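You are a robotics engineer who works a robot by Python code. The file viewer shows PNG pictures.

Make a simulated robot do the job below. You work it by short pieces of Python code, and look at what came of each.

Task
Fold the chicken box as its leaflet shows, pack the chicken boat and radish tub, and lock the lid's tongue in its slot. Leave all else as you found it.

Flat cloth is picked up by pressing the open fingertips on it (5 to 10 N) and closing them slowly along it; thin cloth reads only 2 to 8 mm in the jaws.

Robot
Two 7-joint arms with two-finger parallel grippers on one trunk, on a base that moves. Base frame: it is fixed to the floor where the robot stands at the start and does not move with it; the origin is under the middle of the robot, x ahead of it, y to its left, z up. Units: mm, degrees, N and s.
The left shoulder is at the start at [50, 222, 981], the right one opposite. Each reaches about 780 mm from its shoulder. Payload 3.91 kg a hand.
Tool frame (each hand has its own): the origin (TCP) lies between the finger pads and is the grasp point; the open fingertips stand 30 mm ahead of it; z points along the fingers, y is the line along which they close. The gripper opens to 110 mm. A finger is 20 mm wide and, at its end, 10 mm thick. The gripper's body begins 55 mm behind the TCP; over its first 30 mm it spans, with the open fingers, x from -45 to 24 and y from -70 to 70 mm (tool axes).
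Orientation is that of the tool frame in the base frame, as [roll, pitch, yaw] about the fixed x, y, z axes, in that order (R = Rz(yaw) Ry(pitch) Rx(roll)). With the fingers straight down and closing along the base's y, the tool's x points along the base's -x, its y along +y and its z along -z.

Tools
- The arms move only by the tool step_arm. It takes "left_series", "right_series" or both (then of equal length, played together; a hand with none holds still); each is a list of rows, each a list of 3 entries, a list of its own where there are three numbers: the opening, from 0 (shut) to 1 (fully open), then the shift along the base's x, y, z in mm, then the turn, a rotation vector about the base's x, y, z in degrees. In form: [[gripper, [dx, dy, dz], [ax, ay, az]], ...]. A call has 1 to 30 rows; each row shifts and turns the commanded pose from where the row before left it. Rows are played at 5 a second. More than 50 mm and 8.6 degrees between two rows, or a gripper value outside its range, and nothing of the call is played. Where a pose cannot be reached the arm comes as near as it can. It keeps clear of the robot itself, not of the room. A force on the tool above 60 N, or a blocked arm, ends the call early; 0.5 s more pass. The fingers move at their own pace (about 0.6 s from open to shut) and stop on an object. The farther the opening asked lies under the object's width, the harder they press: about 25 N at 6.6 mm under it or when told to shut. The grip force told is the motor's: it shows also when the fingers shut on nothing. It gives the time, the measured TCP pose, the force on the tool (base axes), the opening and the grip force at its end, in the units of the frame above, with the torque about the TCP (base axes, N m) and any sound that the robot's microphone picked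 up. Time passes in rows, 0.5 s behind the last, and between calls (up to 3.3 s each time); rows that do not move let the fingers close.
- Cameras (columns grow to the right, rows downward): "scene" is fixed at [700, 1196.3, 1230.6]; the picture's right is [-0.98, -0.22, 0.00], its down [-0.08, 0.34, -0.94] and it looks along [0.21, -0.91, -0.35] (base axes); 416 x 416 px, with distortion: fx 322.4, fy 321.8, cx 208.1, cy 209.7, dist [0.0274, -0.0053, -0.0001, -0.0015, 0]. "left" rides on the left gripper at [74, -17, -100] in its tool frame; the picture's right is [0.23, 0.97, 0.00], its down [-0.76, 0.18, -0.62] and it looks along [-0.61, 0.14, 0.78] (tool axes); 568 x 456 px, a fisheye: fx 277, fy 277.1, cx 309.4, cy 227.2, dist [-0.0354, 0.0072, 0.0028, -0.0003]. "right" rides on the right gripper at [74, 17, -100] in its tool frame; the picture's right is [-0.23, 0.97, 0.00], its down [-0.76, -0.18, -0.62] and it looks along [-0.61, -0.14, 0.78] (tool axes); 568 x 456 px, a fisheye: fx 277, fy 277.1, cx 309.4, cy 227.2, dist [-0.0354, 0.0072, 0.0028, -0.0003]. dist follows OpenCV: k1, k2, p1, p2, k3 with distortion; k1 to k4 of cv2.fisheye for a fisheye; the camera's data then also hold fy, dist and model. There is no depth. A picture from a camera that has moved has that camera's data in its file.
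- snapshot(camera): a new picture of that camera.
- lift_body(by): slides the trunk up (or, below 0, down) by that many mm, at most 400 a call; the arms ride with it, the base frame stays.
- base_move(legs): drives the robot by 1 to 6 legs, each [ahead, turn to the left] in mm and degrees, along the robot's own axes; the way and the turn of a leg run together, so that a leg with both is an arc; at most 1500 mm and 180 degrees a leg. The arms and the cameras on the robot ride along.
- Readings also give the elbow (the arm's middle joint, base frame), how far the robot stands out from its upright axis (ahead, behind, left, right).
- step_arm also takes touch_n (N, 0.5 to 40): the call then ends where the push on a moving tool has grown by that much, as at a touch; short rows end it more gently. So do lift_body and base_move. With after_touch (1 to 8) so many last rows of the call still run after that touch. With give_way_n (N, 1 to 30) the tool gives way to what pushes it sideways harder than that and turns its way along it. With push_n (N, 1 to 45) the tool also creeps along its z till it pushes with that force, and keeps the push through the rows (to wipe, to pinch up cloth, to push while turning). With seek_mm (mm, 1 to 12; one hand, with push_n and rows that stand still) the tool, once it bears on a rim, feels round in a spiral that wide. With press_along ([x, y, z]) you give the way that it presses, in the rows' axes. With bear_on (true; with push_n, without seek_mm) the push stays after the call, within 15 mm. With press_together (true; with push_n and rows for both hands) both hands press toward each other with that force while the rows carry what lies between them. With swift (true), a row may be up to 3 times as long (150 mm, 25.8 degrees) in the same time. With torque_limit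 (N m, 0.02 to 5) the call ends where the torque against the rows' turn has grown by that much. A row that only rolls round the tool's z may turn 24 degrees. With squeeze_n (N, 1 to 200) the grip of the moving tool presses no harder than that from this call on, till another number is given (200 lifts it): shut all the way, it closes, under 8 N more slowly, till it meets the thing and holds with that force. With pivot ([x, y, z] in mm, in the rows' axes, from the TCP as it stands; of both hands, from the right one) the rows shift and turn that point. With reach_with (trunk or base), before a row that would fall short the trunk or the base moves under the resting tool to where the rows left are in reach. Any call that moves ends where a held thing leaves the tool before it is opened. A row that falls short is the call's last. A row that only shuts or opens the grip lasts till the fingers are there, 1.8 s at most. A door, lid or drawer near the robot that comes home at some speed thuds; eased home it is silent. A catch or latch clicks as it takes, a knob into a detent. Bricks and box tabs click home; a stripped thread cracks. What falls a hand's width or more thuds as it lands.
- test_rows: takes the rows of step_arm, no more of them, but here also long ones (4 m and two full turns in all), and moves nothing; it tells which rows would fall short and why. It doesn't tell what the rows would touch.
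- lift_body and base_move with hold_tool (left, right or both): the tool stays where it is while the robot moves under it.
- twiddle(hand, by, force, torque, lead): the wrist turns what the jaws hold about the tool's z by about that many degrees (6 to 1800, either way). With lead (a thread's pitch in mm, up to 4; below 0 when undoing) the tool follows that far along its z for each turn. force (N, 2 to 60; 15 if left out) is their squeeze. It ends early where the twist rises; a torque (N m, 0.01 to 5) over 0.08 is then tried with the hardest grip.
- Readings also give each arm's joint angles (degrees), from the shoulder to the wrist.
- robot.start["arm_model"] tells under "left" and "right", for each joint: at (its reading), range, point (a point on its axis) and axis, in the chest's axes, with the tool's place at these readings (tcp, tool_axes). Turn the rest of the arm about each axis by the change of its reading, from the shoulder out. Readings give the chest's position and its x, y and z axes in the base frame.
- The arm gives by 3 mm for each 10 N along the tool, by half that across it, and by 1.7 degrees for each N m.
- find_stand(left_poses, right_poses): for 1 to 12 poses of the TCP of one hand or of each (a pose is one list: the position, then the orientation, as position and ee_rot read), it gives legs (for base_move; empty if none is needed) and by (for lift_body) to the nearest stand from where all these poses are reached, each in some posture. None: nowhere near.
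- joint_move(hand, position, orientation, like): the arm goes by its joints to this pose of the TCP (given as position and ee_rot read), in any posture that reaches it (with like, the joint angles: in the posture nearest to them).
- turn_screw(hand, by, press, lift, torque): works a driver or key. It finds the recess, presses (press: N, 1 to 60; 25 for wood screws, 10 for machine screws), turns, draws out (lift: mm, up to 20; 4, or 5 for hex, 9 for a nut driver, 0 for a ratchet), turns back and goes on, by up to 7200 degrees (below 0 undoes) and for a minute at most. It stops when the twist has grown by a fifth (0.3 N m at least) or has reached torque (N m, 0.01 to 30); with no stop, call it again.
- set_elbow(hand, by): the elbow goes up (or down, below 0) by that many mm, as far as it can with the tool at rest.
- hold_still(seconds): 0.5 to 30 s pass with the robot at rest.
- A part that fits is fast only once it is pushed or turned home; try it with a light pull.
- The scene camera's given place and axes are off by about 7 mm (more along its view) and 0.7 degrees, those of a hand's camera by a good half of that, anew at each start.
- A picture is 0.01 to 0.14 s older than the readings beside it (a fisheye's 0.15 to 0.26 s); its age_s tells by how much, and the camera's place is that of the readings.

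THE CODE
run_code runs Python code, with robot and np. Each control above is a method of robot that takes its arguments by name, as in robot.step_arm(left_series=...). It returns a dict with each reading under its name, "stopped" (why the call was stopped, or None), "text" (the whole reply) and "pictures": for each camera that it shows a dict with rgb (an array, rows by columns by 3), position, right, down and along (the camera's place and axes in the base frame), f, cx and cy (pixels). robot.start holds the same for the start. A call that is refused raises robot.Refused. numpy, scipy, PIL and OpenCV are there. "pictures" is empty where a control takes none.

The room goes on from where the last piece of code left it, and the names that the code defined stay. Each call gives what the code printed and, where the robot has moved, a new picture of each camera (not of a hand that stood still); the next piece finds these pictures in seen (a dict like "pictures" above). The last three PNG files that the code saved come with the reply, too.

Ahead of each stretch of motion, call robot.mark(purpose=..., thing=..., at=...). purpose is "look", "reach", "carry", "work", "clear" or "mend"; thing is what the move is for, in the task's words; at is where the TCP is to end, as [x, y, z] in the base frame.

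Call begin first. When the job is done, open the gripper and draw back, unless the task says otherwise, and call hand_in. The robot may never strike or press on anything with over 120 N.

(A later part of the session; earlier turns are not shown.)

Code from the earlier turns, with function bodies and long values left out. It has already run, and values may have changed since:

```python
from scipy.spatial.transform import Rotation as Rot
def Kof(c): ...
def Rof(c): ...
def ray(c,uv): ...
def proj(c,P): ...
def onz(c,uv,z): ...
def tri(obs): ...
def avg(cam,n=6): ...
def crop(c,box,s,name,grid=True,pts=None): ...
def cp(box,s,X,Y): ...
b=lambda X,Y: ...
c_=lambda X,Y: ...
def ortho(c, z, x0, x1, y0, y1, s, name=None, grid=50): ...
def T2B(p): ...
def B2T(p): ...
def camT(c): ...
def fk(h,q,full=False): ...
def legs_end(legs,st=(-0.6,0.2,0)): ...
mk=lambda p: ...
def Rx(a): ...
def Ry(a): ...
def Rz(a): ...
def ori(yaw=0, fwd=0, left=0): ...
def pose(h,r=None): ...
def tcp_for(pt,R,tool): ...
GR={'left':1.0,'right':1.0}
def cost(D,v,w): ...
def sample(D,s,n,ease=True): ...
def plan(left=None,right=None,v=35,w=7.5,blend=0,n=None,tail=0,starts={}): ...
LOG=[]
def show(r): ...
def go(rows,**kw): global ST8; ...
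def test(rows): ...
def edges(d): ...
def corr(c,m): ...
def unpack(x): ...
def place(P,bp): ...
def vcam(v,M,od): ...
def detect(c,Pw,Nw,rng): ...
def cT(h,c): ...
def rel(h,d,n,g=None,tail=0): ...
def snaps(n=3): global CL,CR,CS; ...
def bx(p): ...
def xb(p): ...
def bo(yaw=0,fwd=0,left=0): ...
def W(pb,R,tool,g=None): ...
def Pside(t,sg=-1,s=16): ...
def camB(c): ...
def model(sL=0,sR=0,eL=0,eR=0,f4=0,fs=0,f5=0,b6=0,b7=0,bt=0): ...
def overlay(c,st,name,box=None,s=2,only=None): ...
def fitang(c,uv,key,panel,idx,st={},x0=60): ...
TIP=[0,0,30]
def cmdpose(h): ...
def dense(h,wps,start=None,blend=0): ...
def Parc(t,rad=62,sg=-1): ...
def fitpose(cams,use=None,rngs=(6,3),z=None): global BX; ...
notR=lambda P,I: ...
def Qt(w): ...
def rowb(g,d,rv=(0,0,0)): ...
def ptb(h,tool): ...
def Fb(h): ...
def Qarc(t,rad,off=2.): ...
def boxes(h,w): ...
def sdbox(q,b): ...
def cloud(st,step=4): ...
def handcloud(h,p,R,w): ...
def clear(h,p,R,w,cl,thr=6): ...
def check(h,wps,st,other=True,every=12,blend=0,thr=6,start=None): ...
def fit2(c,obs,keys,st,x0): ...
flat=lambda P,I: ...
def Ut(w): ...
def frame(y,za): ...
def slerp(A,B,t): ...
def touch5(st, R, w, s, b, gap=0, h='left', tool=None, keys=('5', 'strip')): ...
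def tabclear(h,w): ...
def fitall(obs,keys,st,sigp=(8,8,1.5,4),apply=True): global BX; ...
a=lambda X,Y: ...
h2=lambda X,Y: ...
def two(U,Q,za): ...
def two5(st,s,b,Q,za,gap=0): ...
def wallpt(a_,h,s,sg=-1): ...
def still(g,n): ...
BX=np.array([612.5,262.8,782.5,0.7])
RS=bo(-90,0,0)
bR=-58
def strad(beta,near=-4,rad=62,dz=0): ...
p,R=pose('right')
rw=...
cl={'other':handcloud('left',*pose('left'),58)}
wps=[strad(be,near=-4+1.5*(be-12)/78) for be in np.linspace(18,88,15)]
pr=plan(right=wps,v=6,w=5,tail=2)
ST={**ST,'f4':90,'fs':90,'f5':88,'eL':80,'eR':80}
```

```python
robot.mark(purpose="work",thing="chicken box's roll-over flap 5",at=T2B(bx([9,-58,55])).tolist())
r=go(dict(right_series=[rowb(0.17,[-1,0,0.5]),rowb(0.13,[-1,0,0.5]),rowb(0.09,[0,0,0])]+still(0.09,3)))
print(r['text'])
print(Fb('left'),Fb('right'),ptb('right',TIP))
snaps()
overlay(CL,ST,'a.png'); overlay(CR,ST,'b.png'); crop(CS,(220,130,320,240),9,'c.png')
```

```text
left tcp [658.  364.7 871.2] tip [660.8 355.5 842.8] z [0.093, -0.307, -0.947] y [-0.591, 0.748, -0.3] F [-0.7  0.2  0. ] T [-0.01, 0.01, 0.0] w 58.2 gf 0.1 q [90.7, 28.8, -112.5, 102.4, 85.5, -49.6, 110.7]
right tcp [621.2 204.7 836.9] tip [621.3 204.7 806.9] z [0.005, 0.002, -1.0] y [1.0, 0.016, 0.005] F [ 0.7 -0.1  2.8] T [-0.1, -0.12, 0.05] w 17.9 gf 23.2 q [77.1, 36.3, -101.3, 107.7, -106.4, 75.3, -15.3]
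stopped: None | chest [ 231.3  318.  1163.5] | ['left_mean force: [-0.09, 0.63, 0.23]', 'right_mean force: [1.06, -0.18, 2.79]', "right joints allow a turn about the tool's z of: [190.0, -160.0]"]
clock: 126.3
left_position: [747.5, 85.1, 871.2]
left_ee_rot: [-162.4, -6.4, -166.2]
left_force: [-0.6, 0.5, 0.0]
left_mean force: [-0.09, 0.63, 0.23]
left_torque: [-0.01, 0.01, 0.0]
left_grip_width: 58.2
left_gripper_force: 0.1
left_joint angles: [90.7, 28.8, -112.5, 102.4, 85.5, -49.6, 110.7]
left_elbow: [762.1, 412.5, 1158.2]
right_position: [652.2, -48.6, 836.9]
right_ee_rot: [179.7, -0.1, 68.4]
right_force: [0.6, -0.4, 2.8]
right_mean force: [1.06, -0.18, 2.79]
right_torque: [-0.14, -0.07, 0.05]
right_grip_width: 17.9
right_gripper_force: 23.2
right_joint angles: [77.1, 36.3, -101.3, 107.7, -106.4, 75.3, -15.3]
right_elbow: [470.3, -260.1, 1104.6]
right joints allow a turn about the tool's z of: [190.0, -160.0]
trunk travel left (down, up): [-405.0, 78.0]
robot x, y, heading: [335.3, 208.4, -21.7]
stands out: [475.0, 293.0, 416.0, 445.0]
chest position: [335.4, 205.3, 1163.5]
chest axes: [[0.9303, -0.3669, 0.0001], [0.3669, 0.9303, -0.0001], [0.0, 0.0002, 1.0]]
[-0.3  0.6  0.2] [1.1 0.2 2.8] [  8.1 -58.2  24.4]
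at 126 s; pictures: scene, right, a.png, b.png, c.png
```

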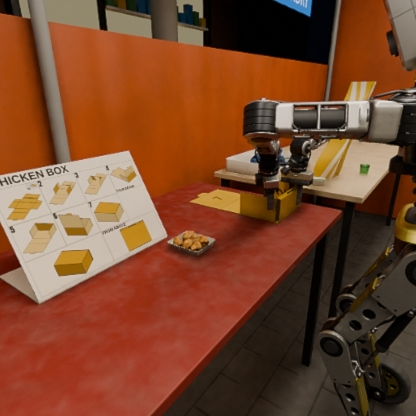

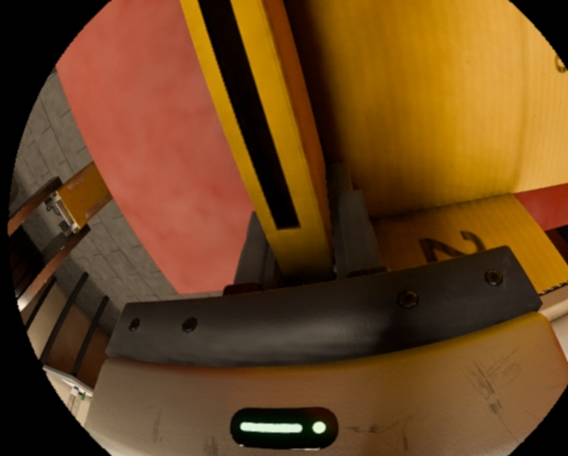

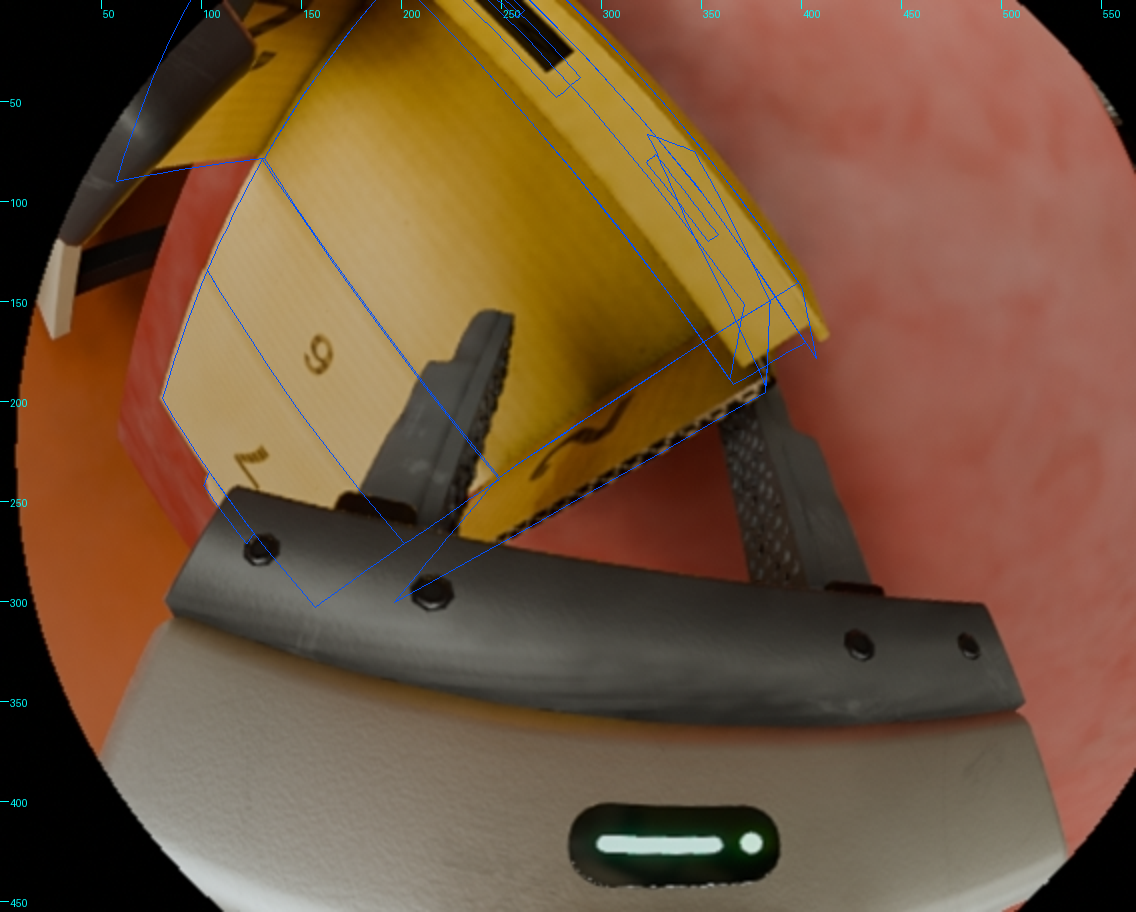

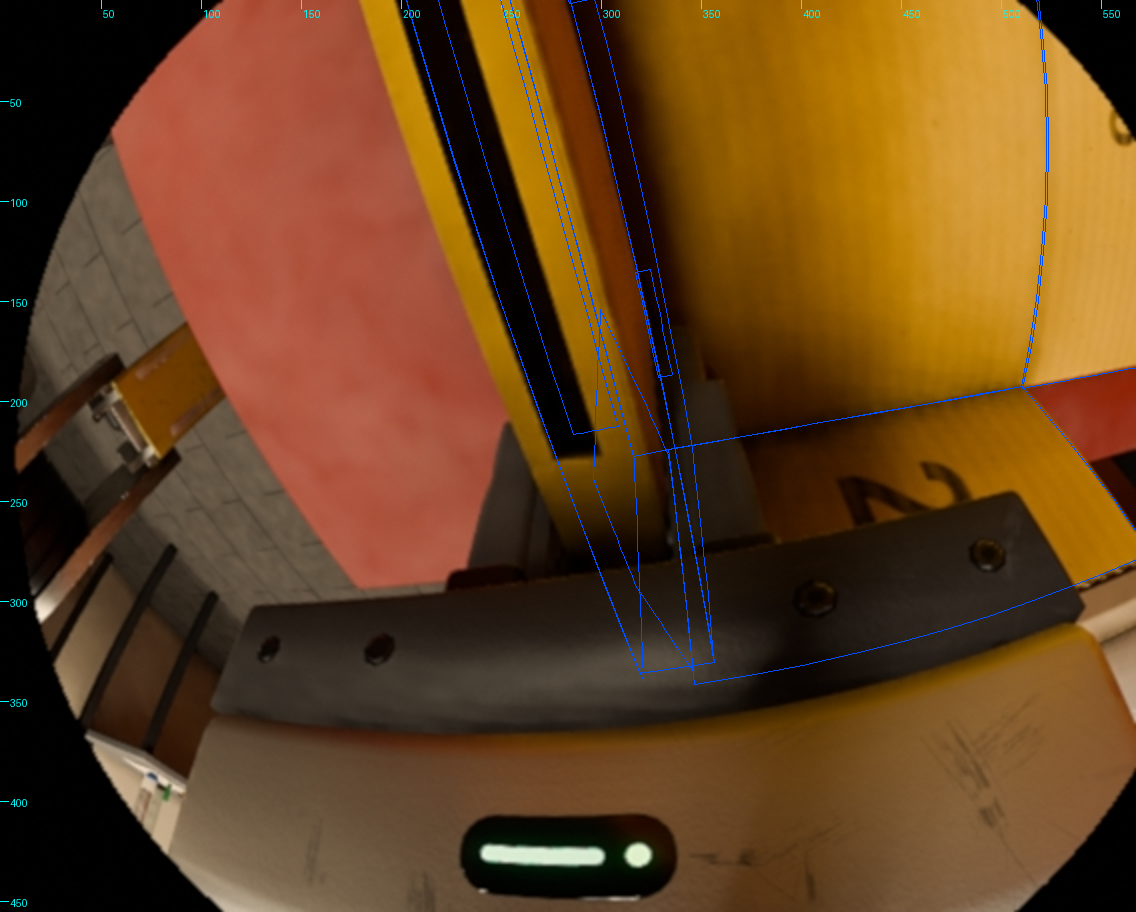

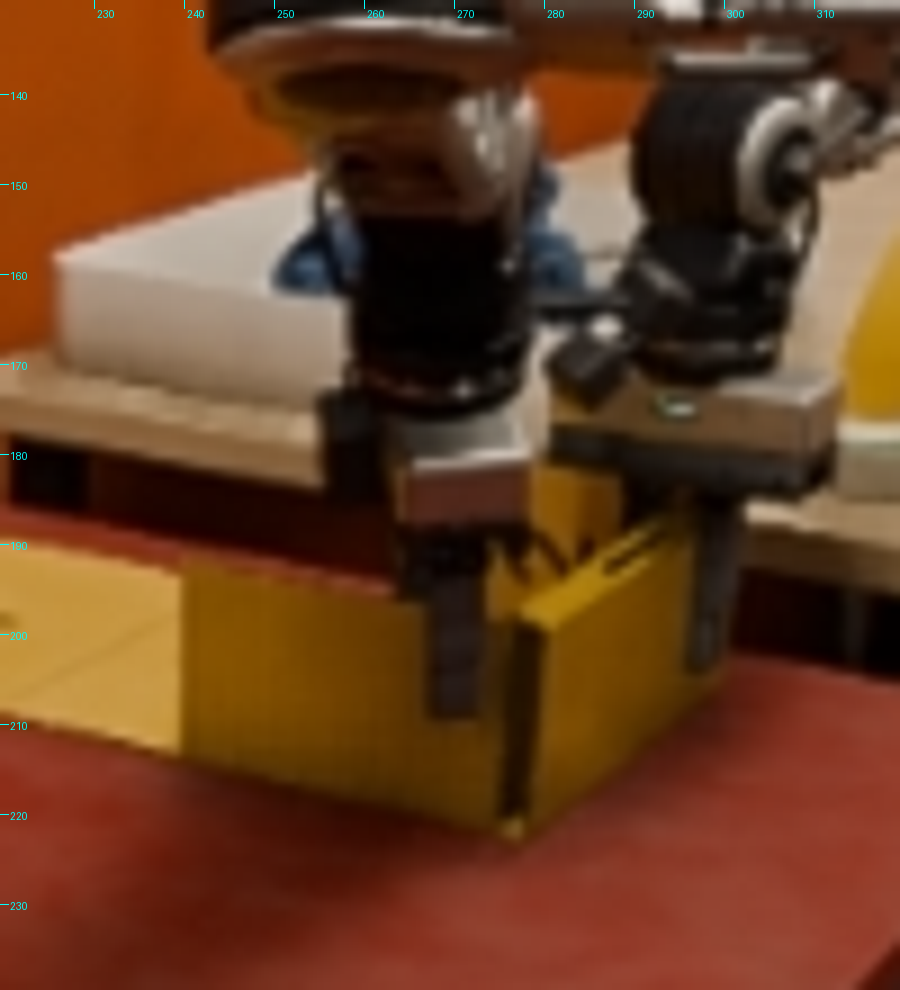

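```python
print(set(k for r_ in LOG for k in r_.keys()))
def bright(c,g=0.5):
    d=dict(c); d['rgb']=(255*(c['rgb']/255.)**g).astype(np.uint8); return d
snaps(8)
crop(bright(CR,.45),(170,0,400,300),4,'a.png')
crop(bright(CL,.55),(240,60,440,260),5,'b.png')
crop(bright(CS,.6),(262,178,308,228),20,'c.png')
```

```text
{'right_torque', 'left_force', 'left_elbow', 'trunk travel left (down, up)', 'right_force', "left joints allow a turn about the tool's z of", 'right_mean force', 'right_still pressing with', "right joints allow a turn about the tool's z of", 'stands out', 'chest position', 'right_grip_width', 'left_joint angles', 'left_mean force', 'right_ee_rot', 'stopped in row 8 (left hand)', 'stopped', 'left_gripper_force', 'left_grip_width', 'right_joint angles', 'robot x, y, heading', 'right_gripper_force', 'left_still pressing with', 'left_torque', 'chest axes', 'right_position', 'pictures', 'left_position', 'text', 'right_elbow', 'clock', 'left_ee_rot'}
at 126 s; pictures: a.png, b.png, c.png
```

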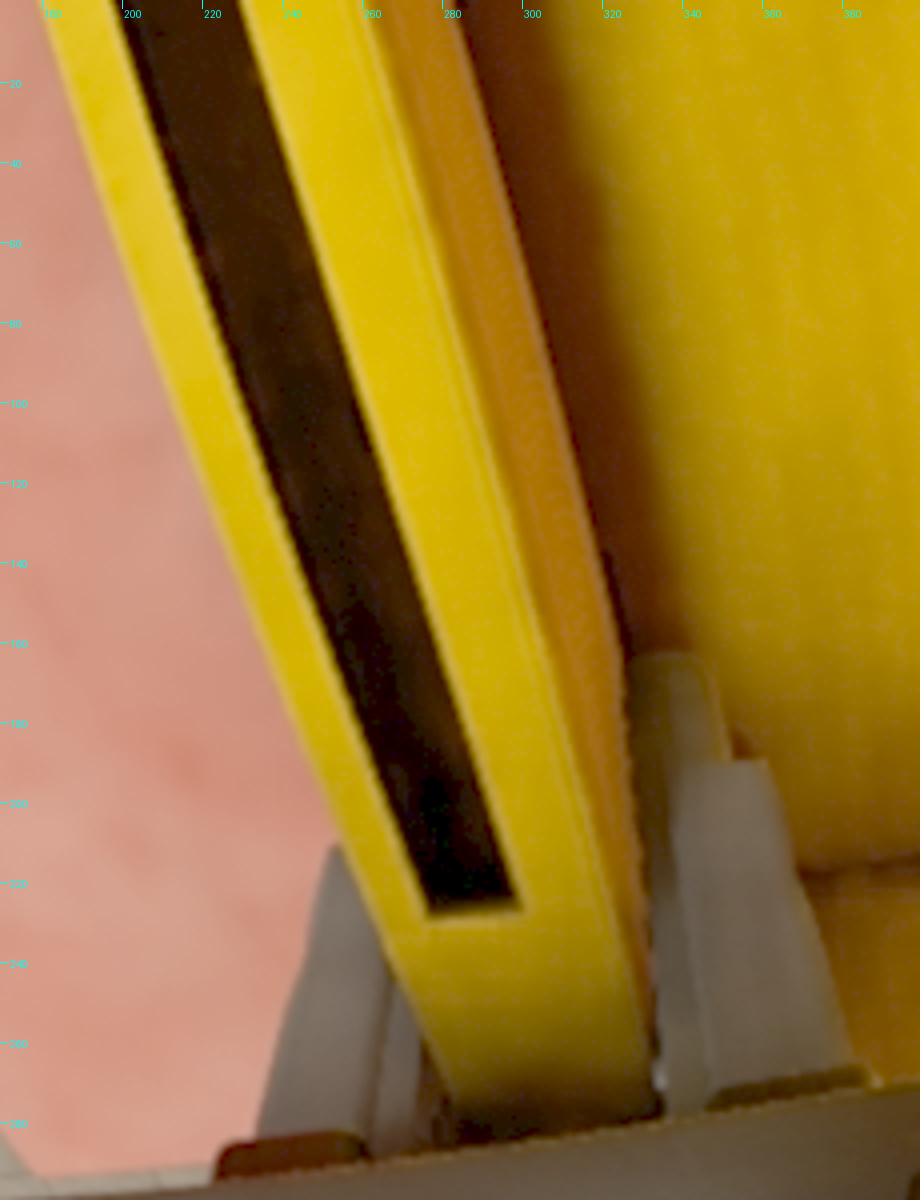

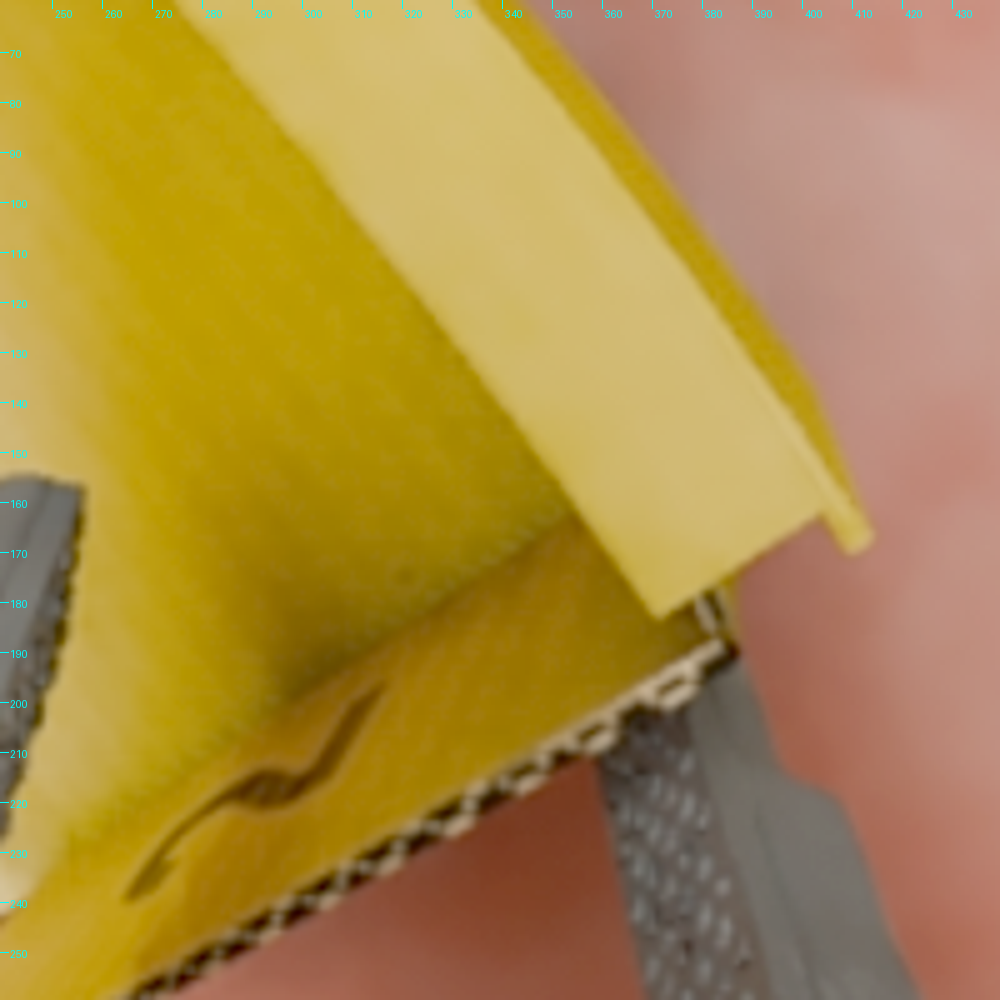

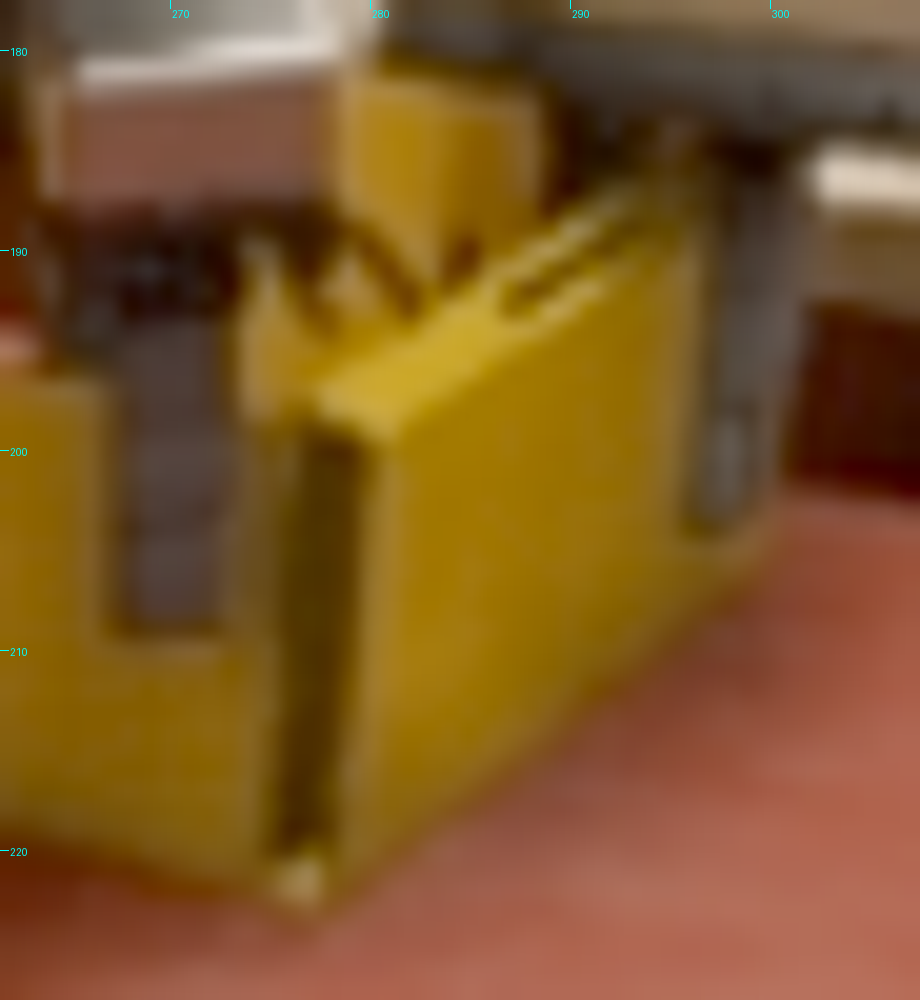

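```python
robot.mark(purpose="work",thing="chicken box's roll-over flap 5",at=T2B(bx([8,-58,49])).tolist())
r=go(dict(right_series=[rowb(0.09,[0,0,-2.4])]*5+still(0.09,2)))
print(Fb('left'),Fb('right'),ptb('right',TIP))
snaps(6)
crop(bright(CR,.45),(170,0,400,300),4,'a.png')
crop(bright(CL,.55),(240,60,440,260),5,'b.png')
```

```text
left tcp [658.5 363.  872.1] tip [661.3 353.9 843.7] z [0.095, -0.306, -0.947] y [-0.591, 0.749, -0.301] F [-0.1  0.2 -0.5] T [0.0, 0.0, 0.03] w 58.2 gf 0.0 q [90.6, 28.8, -112.6, 102.4, 85.5, -49.5, 110.7]
right tcp [621.5 203.8 832.7] tip [621.7 204.  802.7] z [0.007, 0.009, -1.0] y [1.0, 0.016, 0.007] F [-3.9 -4.  25.5] T [0.07, 0.03, 0.03] w 18.1 gf 23.8 q [76.6, 36.4, -101.2, 107.3, -106.6, 74.7, -15.8]
stopped: None | chest [ 230.2  319.  1163.8] | ['left_mean force: [-0.31, 0.11, 0.21]', 'right_mean force: [-5.25, -2.72, 24.63]', "right joints allow a turn about the tool's z of: [220.0, -160.0]"]
[-0.3 -0.   0.2] [-3.9 -4.5 24.6] [  8.5 -58.9  20.2]
at 128 s; pictures: scene, a.png, b.png
```

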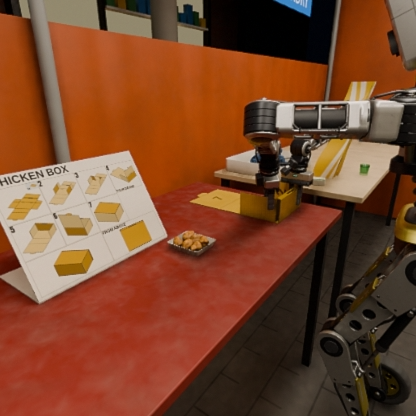

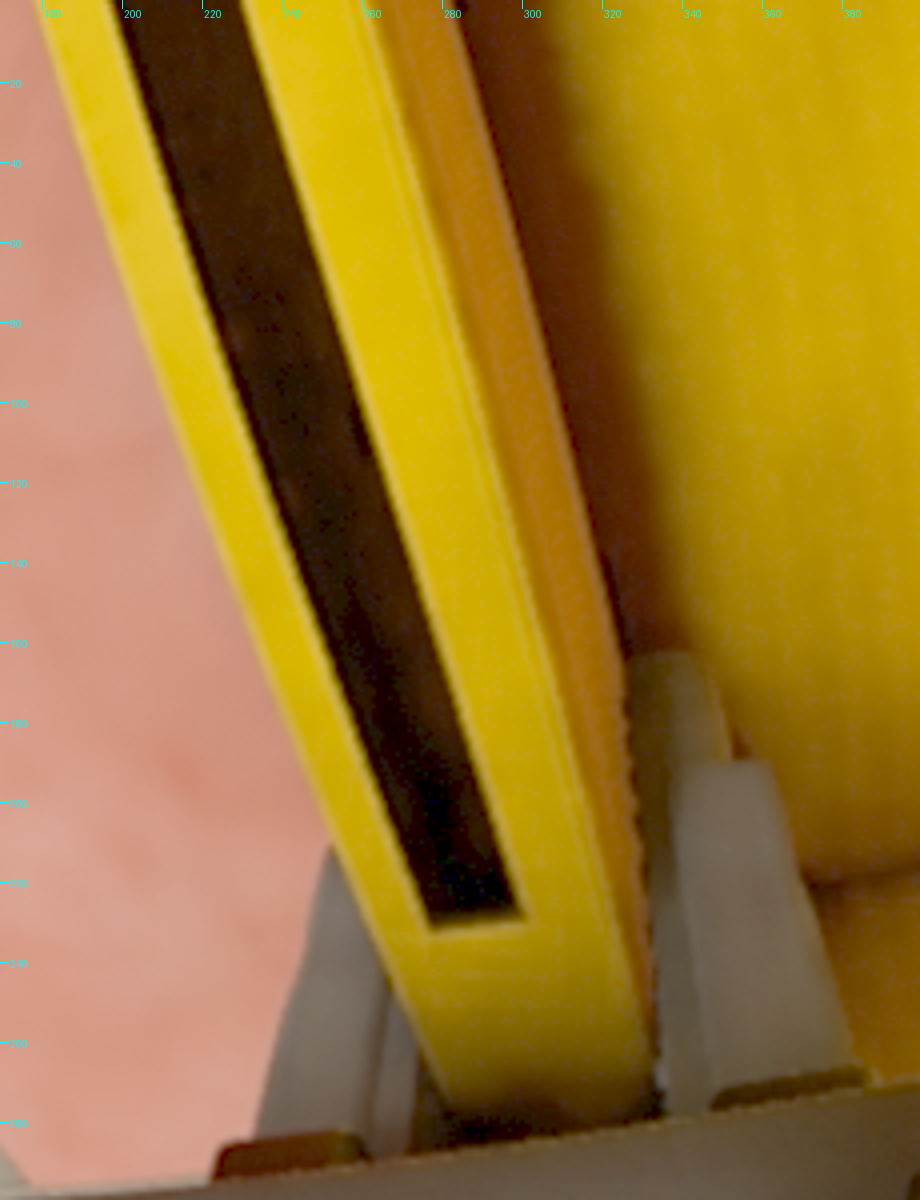

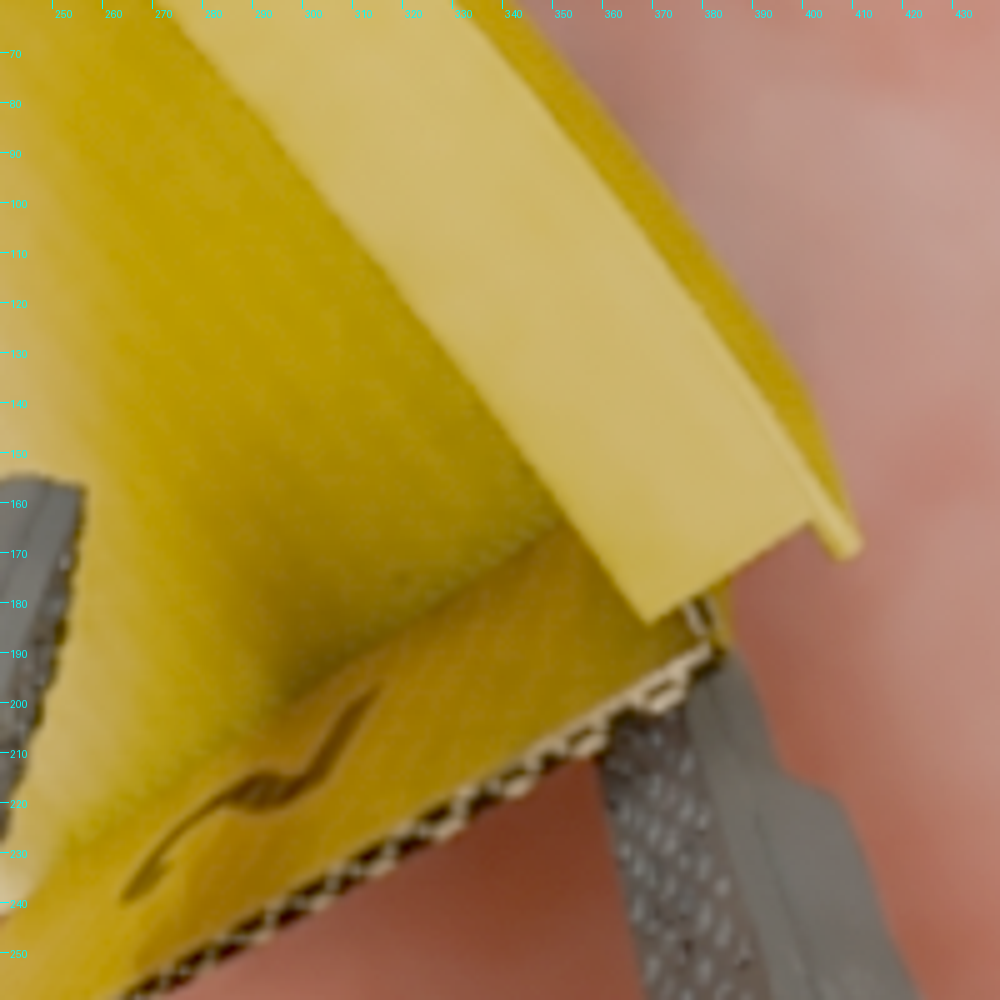

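```python
robot.mark(purpose="work",thing="chicken box's roll-over flap 5",at=T2B(bx([8,-58,47])).tolist())
r=go(dict(right_series=[rowb(0.09,[0,0,-2.0])]*3+still(0.09,2)))
print(Fb('left'),Fb('right'),ptb('right',TIP))
snaps(6)
crop(bright(CR,.45),(170,0,400,300),4,'a.png')
crop(bright(CL,.55),(240,60,440,260),5,'b.png')
```

```text
left tcp [658.7 363.3 872.3] tip [661.5 354.2 843.9] z [0.095, -0.306, -0.947] y [-0.591, 0.749, -0.301] F [-0.4  0.4 -0.4] T [-0.03, -0.03, 0.02] w 58.2 gf 0.0 q [90.7, 28.8, -112.6, 102.4, 85.5, -49.5, 110.7]
right tcp [620.9 205.8 829.3] tip [621.1 206.1 799.3] z [0.007, 0.011, -1.0] y [1.0, 0.017, 0.007] F [-2.5  0.4 25. ] T [0.05, 0.07, 0.04] w 18.1 gf 23.7 q [76.1, 36.1, -101.5, 106.8, -107.2, 74.2, -15.9]
stopped: None | chest [ 230.4  319.3 1163.8] | ['left_mean force: [0.07, 0.05, 0.09]', 'right_mean force: [-2.44, 0.05, 26.1]', "right joints allow a turn about the tool's z of: [220.0, -160.0]", 'heard: click, click']
[0.  0.1 0.1] [-2.3 -0.9 26.1] [  7.9 -56.8  16.8]
at 129 s; pictures: scene, right, a.png, b.png
```

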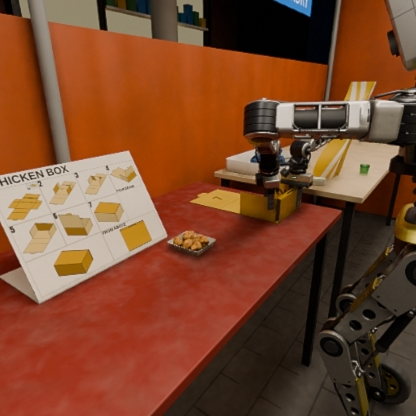

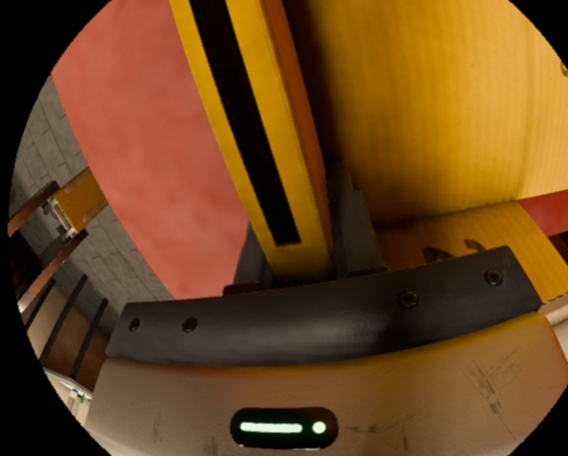

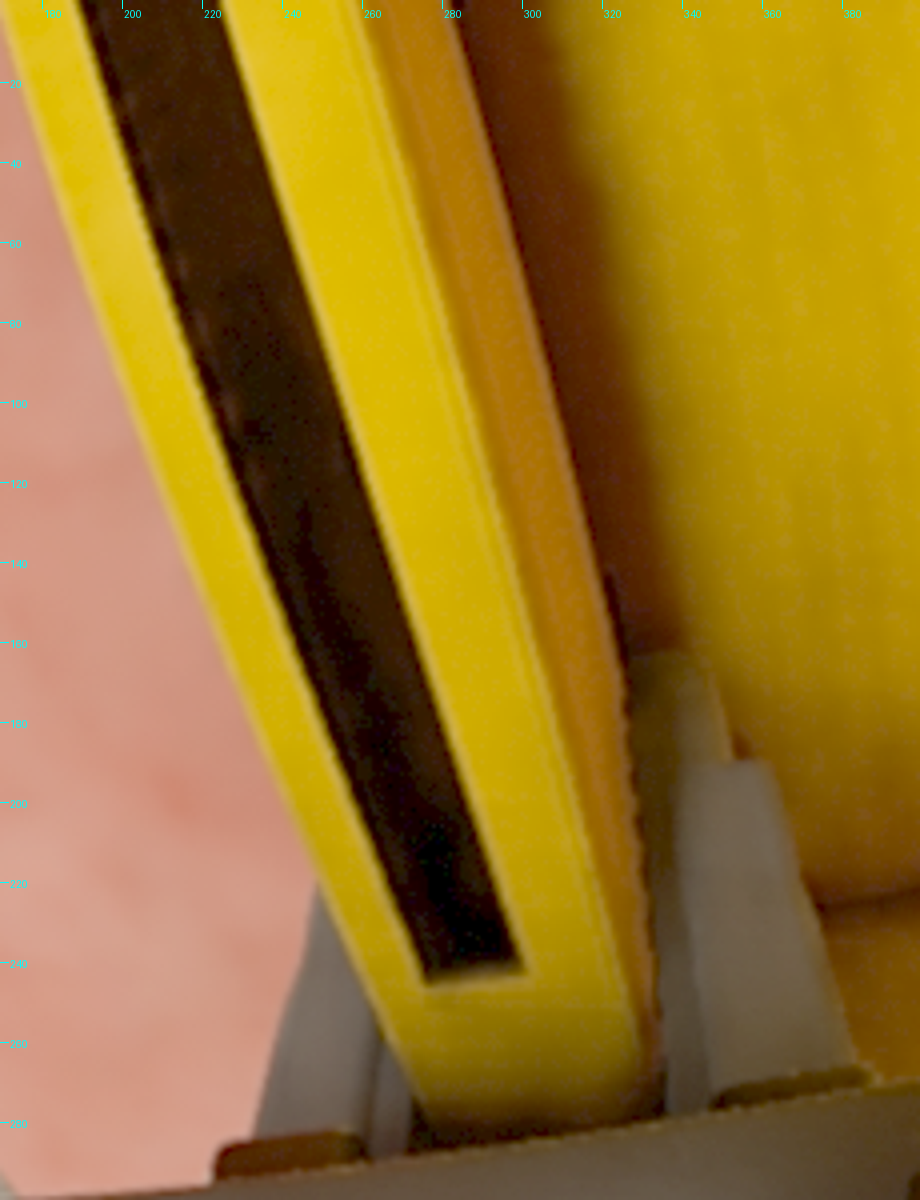

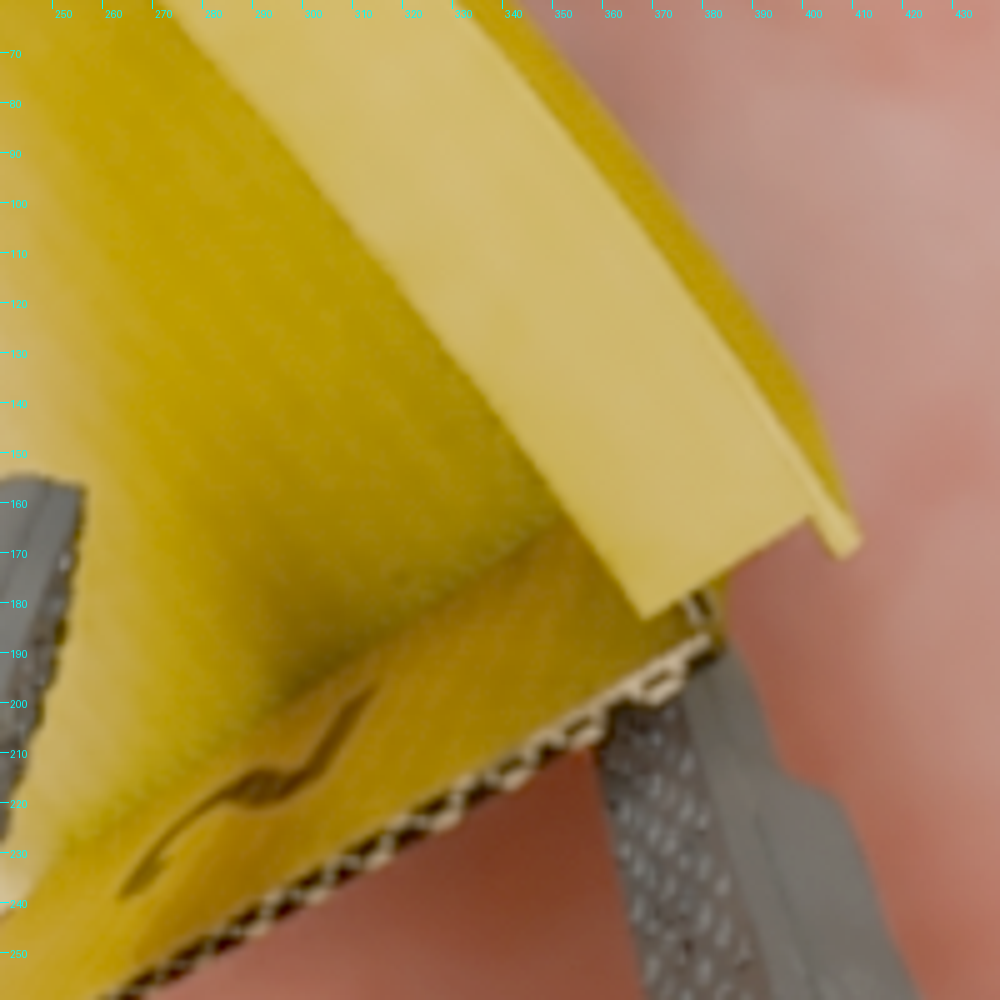

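```python
ST={**ST,'f4':89,'fs':90,'f5':90,'sL':89,'sR':89,'eL':80,'eR':80,'b6':0,'b7':0,'bt':0}
rear=lambda P,I: (I>=15)
overlay(CR,ST,'b.png'); overlay(CL,ST,'a.png')
Rb6=bo(40,8,-50)
under=W([228,96,13],Rb6,TIP,0.0)
pre=W([228,135,15],Rb6,TIP,0.0)
p,R=pose('left')
lw=[(p+[0,6,12],R,0.56),(p+[4,14,52],R,0.5),W([150,150,85],bo(40,6,-38),TIP,0.1),W([222,142,30],Rb6,TIP,0.0),pre]
check('left',lw,ST,blend=12,thr=7)
print(tabclear('left',under), handcloud('left',under[0],Rb6,0)[:,2].min())
piv=bx([-1.4,0,-2]); axb=Rz(BX[3])@[0,1,0]
def tipped(ang,P): return (P-piv)@Rot.from_rotvec(-axb*np.radians(ang)).as_matrix().T+piv
for ang in (9,10,11,12): print(ang,clear('left',under[0],Rb6,0,{k:tipped(ang,v) for k,v in cloud(ST).items()},15))
pR,RRr=pose('right')
rw=[(tipped(an,pR)+[0,0,-0.5],Rot.from_rotvec(-axb*np.radians(an)).as_matrix()@RRr) for an in (0,5,10,14)]
test(plan(left=lw+[under],right=rw,v=20))
```

```text
0 / 277 [50.2 90.8 61.4] {'sideL:tip+': -0.3, 'sideL:fing+': 5.7}
12 / 277 [50.5 95.6 72.7] {'sideL:tip+': 5.5}
276 / 277 [228. 135.  15.] {'tableplane': 6.8}
276 / 277 [228. 135.  15.] {'tableplane': 6.8}
5.8 784.817984362795
9 {'6:tip+': 2.8, '6:fing+': 2.3, '6:tip-': -1.4, '6:fing-': 1.1, '7:tip-': 13.9, '7:fing-': 8.2, 'tableplane': 4.8}
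10 {'6:tip+': 5.9, '6:fing+': 5.0, '6:tip-': 1.3, '6:fing-': -1.3, '7:fing-': 10.3, 'tableplane': 4.8}
11 {'6:tip+': 9.5, '6:fing+': 7.9, '6:tip-': 4.4, '6:fing-': -1.6, '7:fing-': 12.5, 'tableplane': 4.8}
12 {'6:tip+': 13.3, '6:fing+': 10.8, '6:tip-': 8.2, '6:fing-': 0.7, '7:fing-': 14.7, 'tableplane': 4.8}
{'left_series': 17, 'right_series': 17} every row is in reach
at 129 s; pictures: scene, b.png, a.png
```

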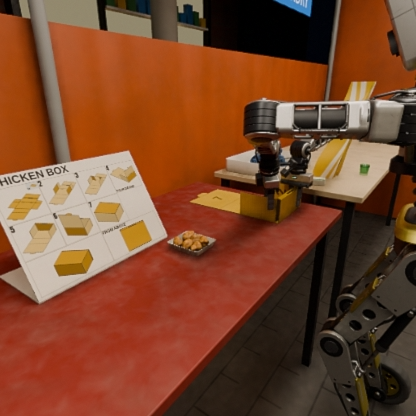

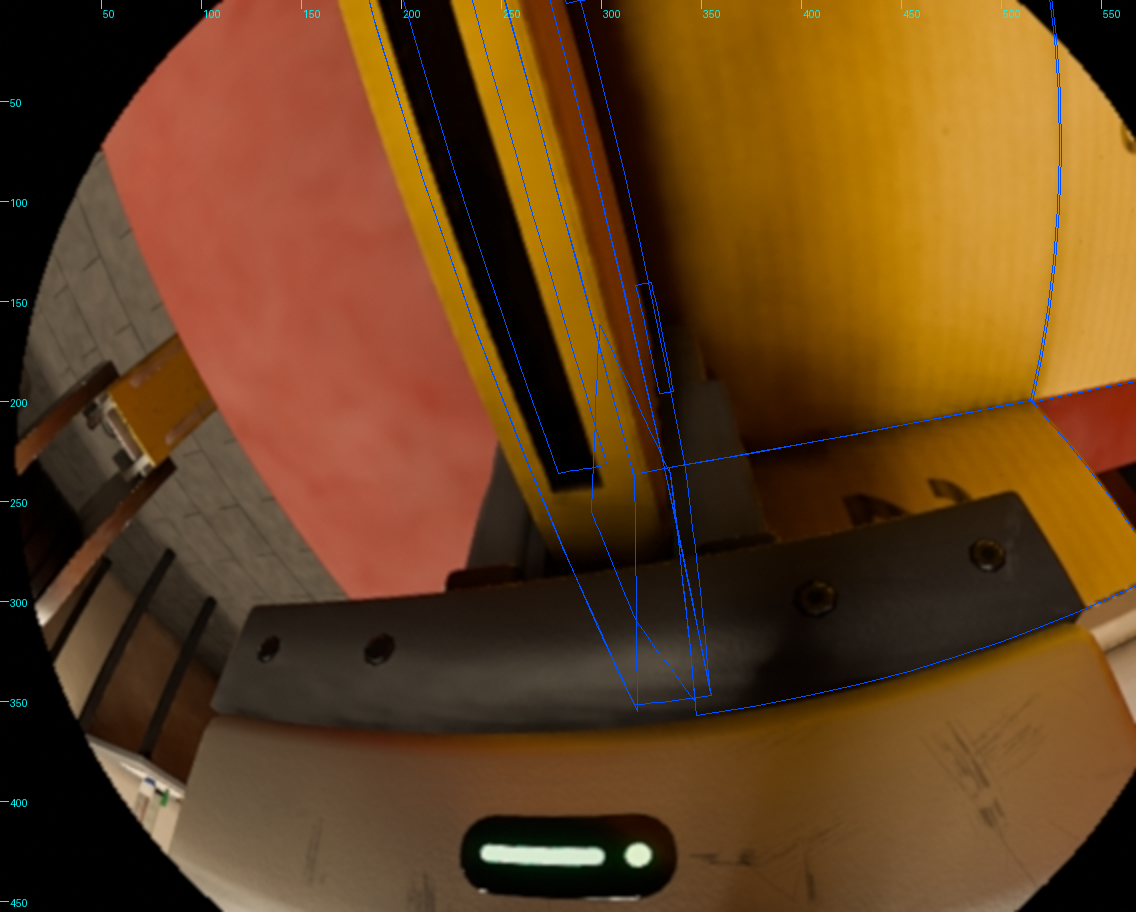

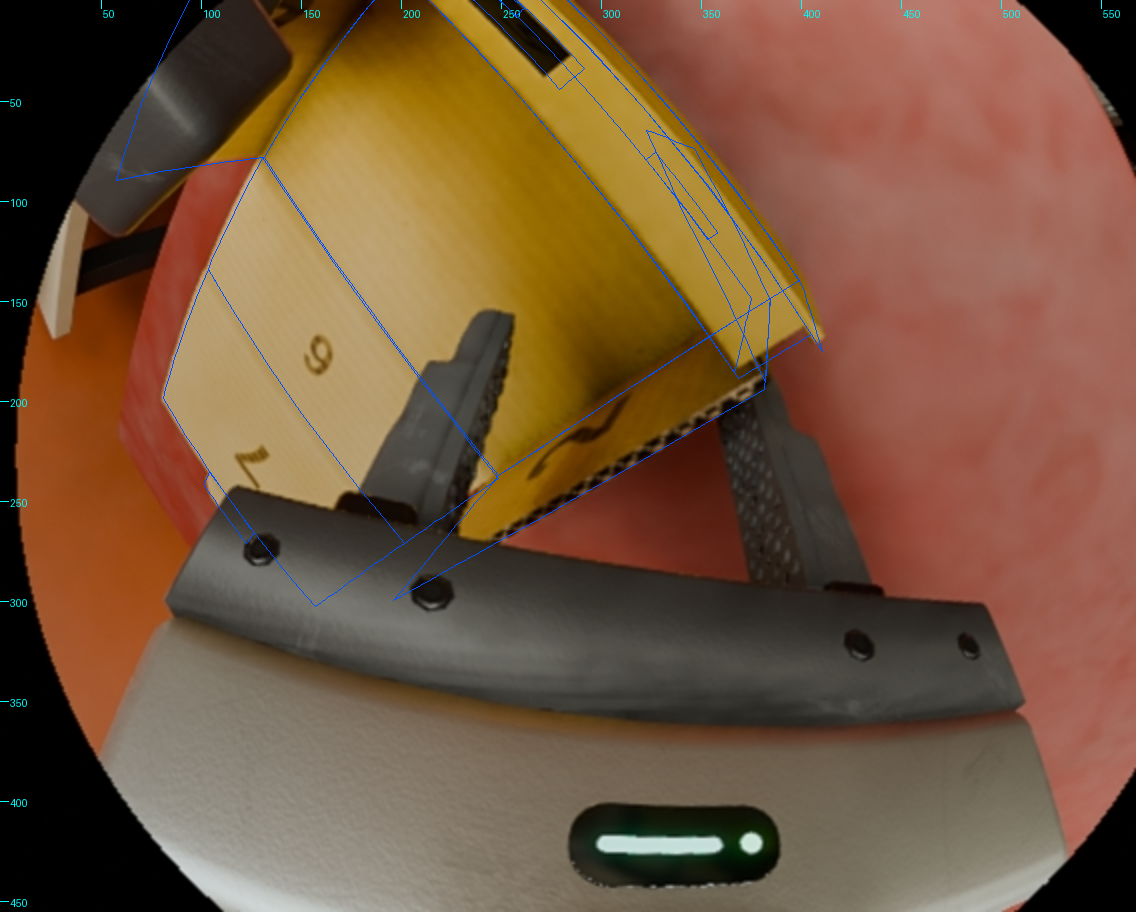

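```python
rw=[(tipped(an,pR)+[0,0,-0.5],Rot.from_rotvec(-axb*np.radians(an)).as_matrix()@RRr) for an in (0,5,10,15)]
pl=plan(left=lw,v=22,blend=12); n=len(pl['left_series'])
pr=plan(right=rw,n=n-3)['right_series']
pl['right_series']=still(GR['right'],3)+pr
robot.mark(purpose="reach",thing="chicken box's back wall 6",at=T2B(pre[0]).tolist())
r=go(pl)
print(Fb('left'),Fb('right'),ptb('left',TIP))
snaps()
_model=model
def model(tip=0,**st):
    m=_model(**st)
    if tip: m={k:(v-[-1.4,0,-2])@Ry(-tip).T+[-1.4,0,-2] for k,v in m.items()}
    return m
overlay(CL,{**ST,'tip':14},'a.png'); overlay(CR,{**ST,'tip':14},'b.png'); crop(CS,(180,130,330,240),7,'c.png')
```

```text
left tcp [833.8 425.4 814.4] tip [838.1 402.6 795.3] z [0.142, -0.758, -0.637] y [-0.644, 0.417, -0.641] F [ 0.2 -0.5 -0.2] T [-0.0, 0.01, -0.03] w 0.0 gf 19.7 q [64.5, 16.7, -80.3, 30.4, 130.6, -59.4, 32.4]
right tcp [608.  205.1 829.2] tip [615.8 205.3 800.2] z [0.26, 0.009, -0.965] y [0.965, 0.012, 0.261] F [-0.1 -0.9  5.3] T [0.26, 0.02, -0.02] w 18.3 gf 23.2 q [76.1, 39.0, -106.3, 119.8, -128.3, 73.4, 0.0]
stopped: None | chest [ 231.5  318.1 1161.1] | ["left joints allow a turn about the tool's z of: [200.0, -140.0]", "right joints allow a turn about the tool's z of: [220.0, -190.0]"]
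[ 0.2 -0.5 -0.2] [-0.1 -0.9  5.3] [227.3 137.   12.8]
at 132 s; pictures: scene, right, left, a.png, b.png, c.png
```

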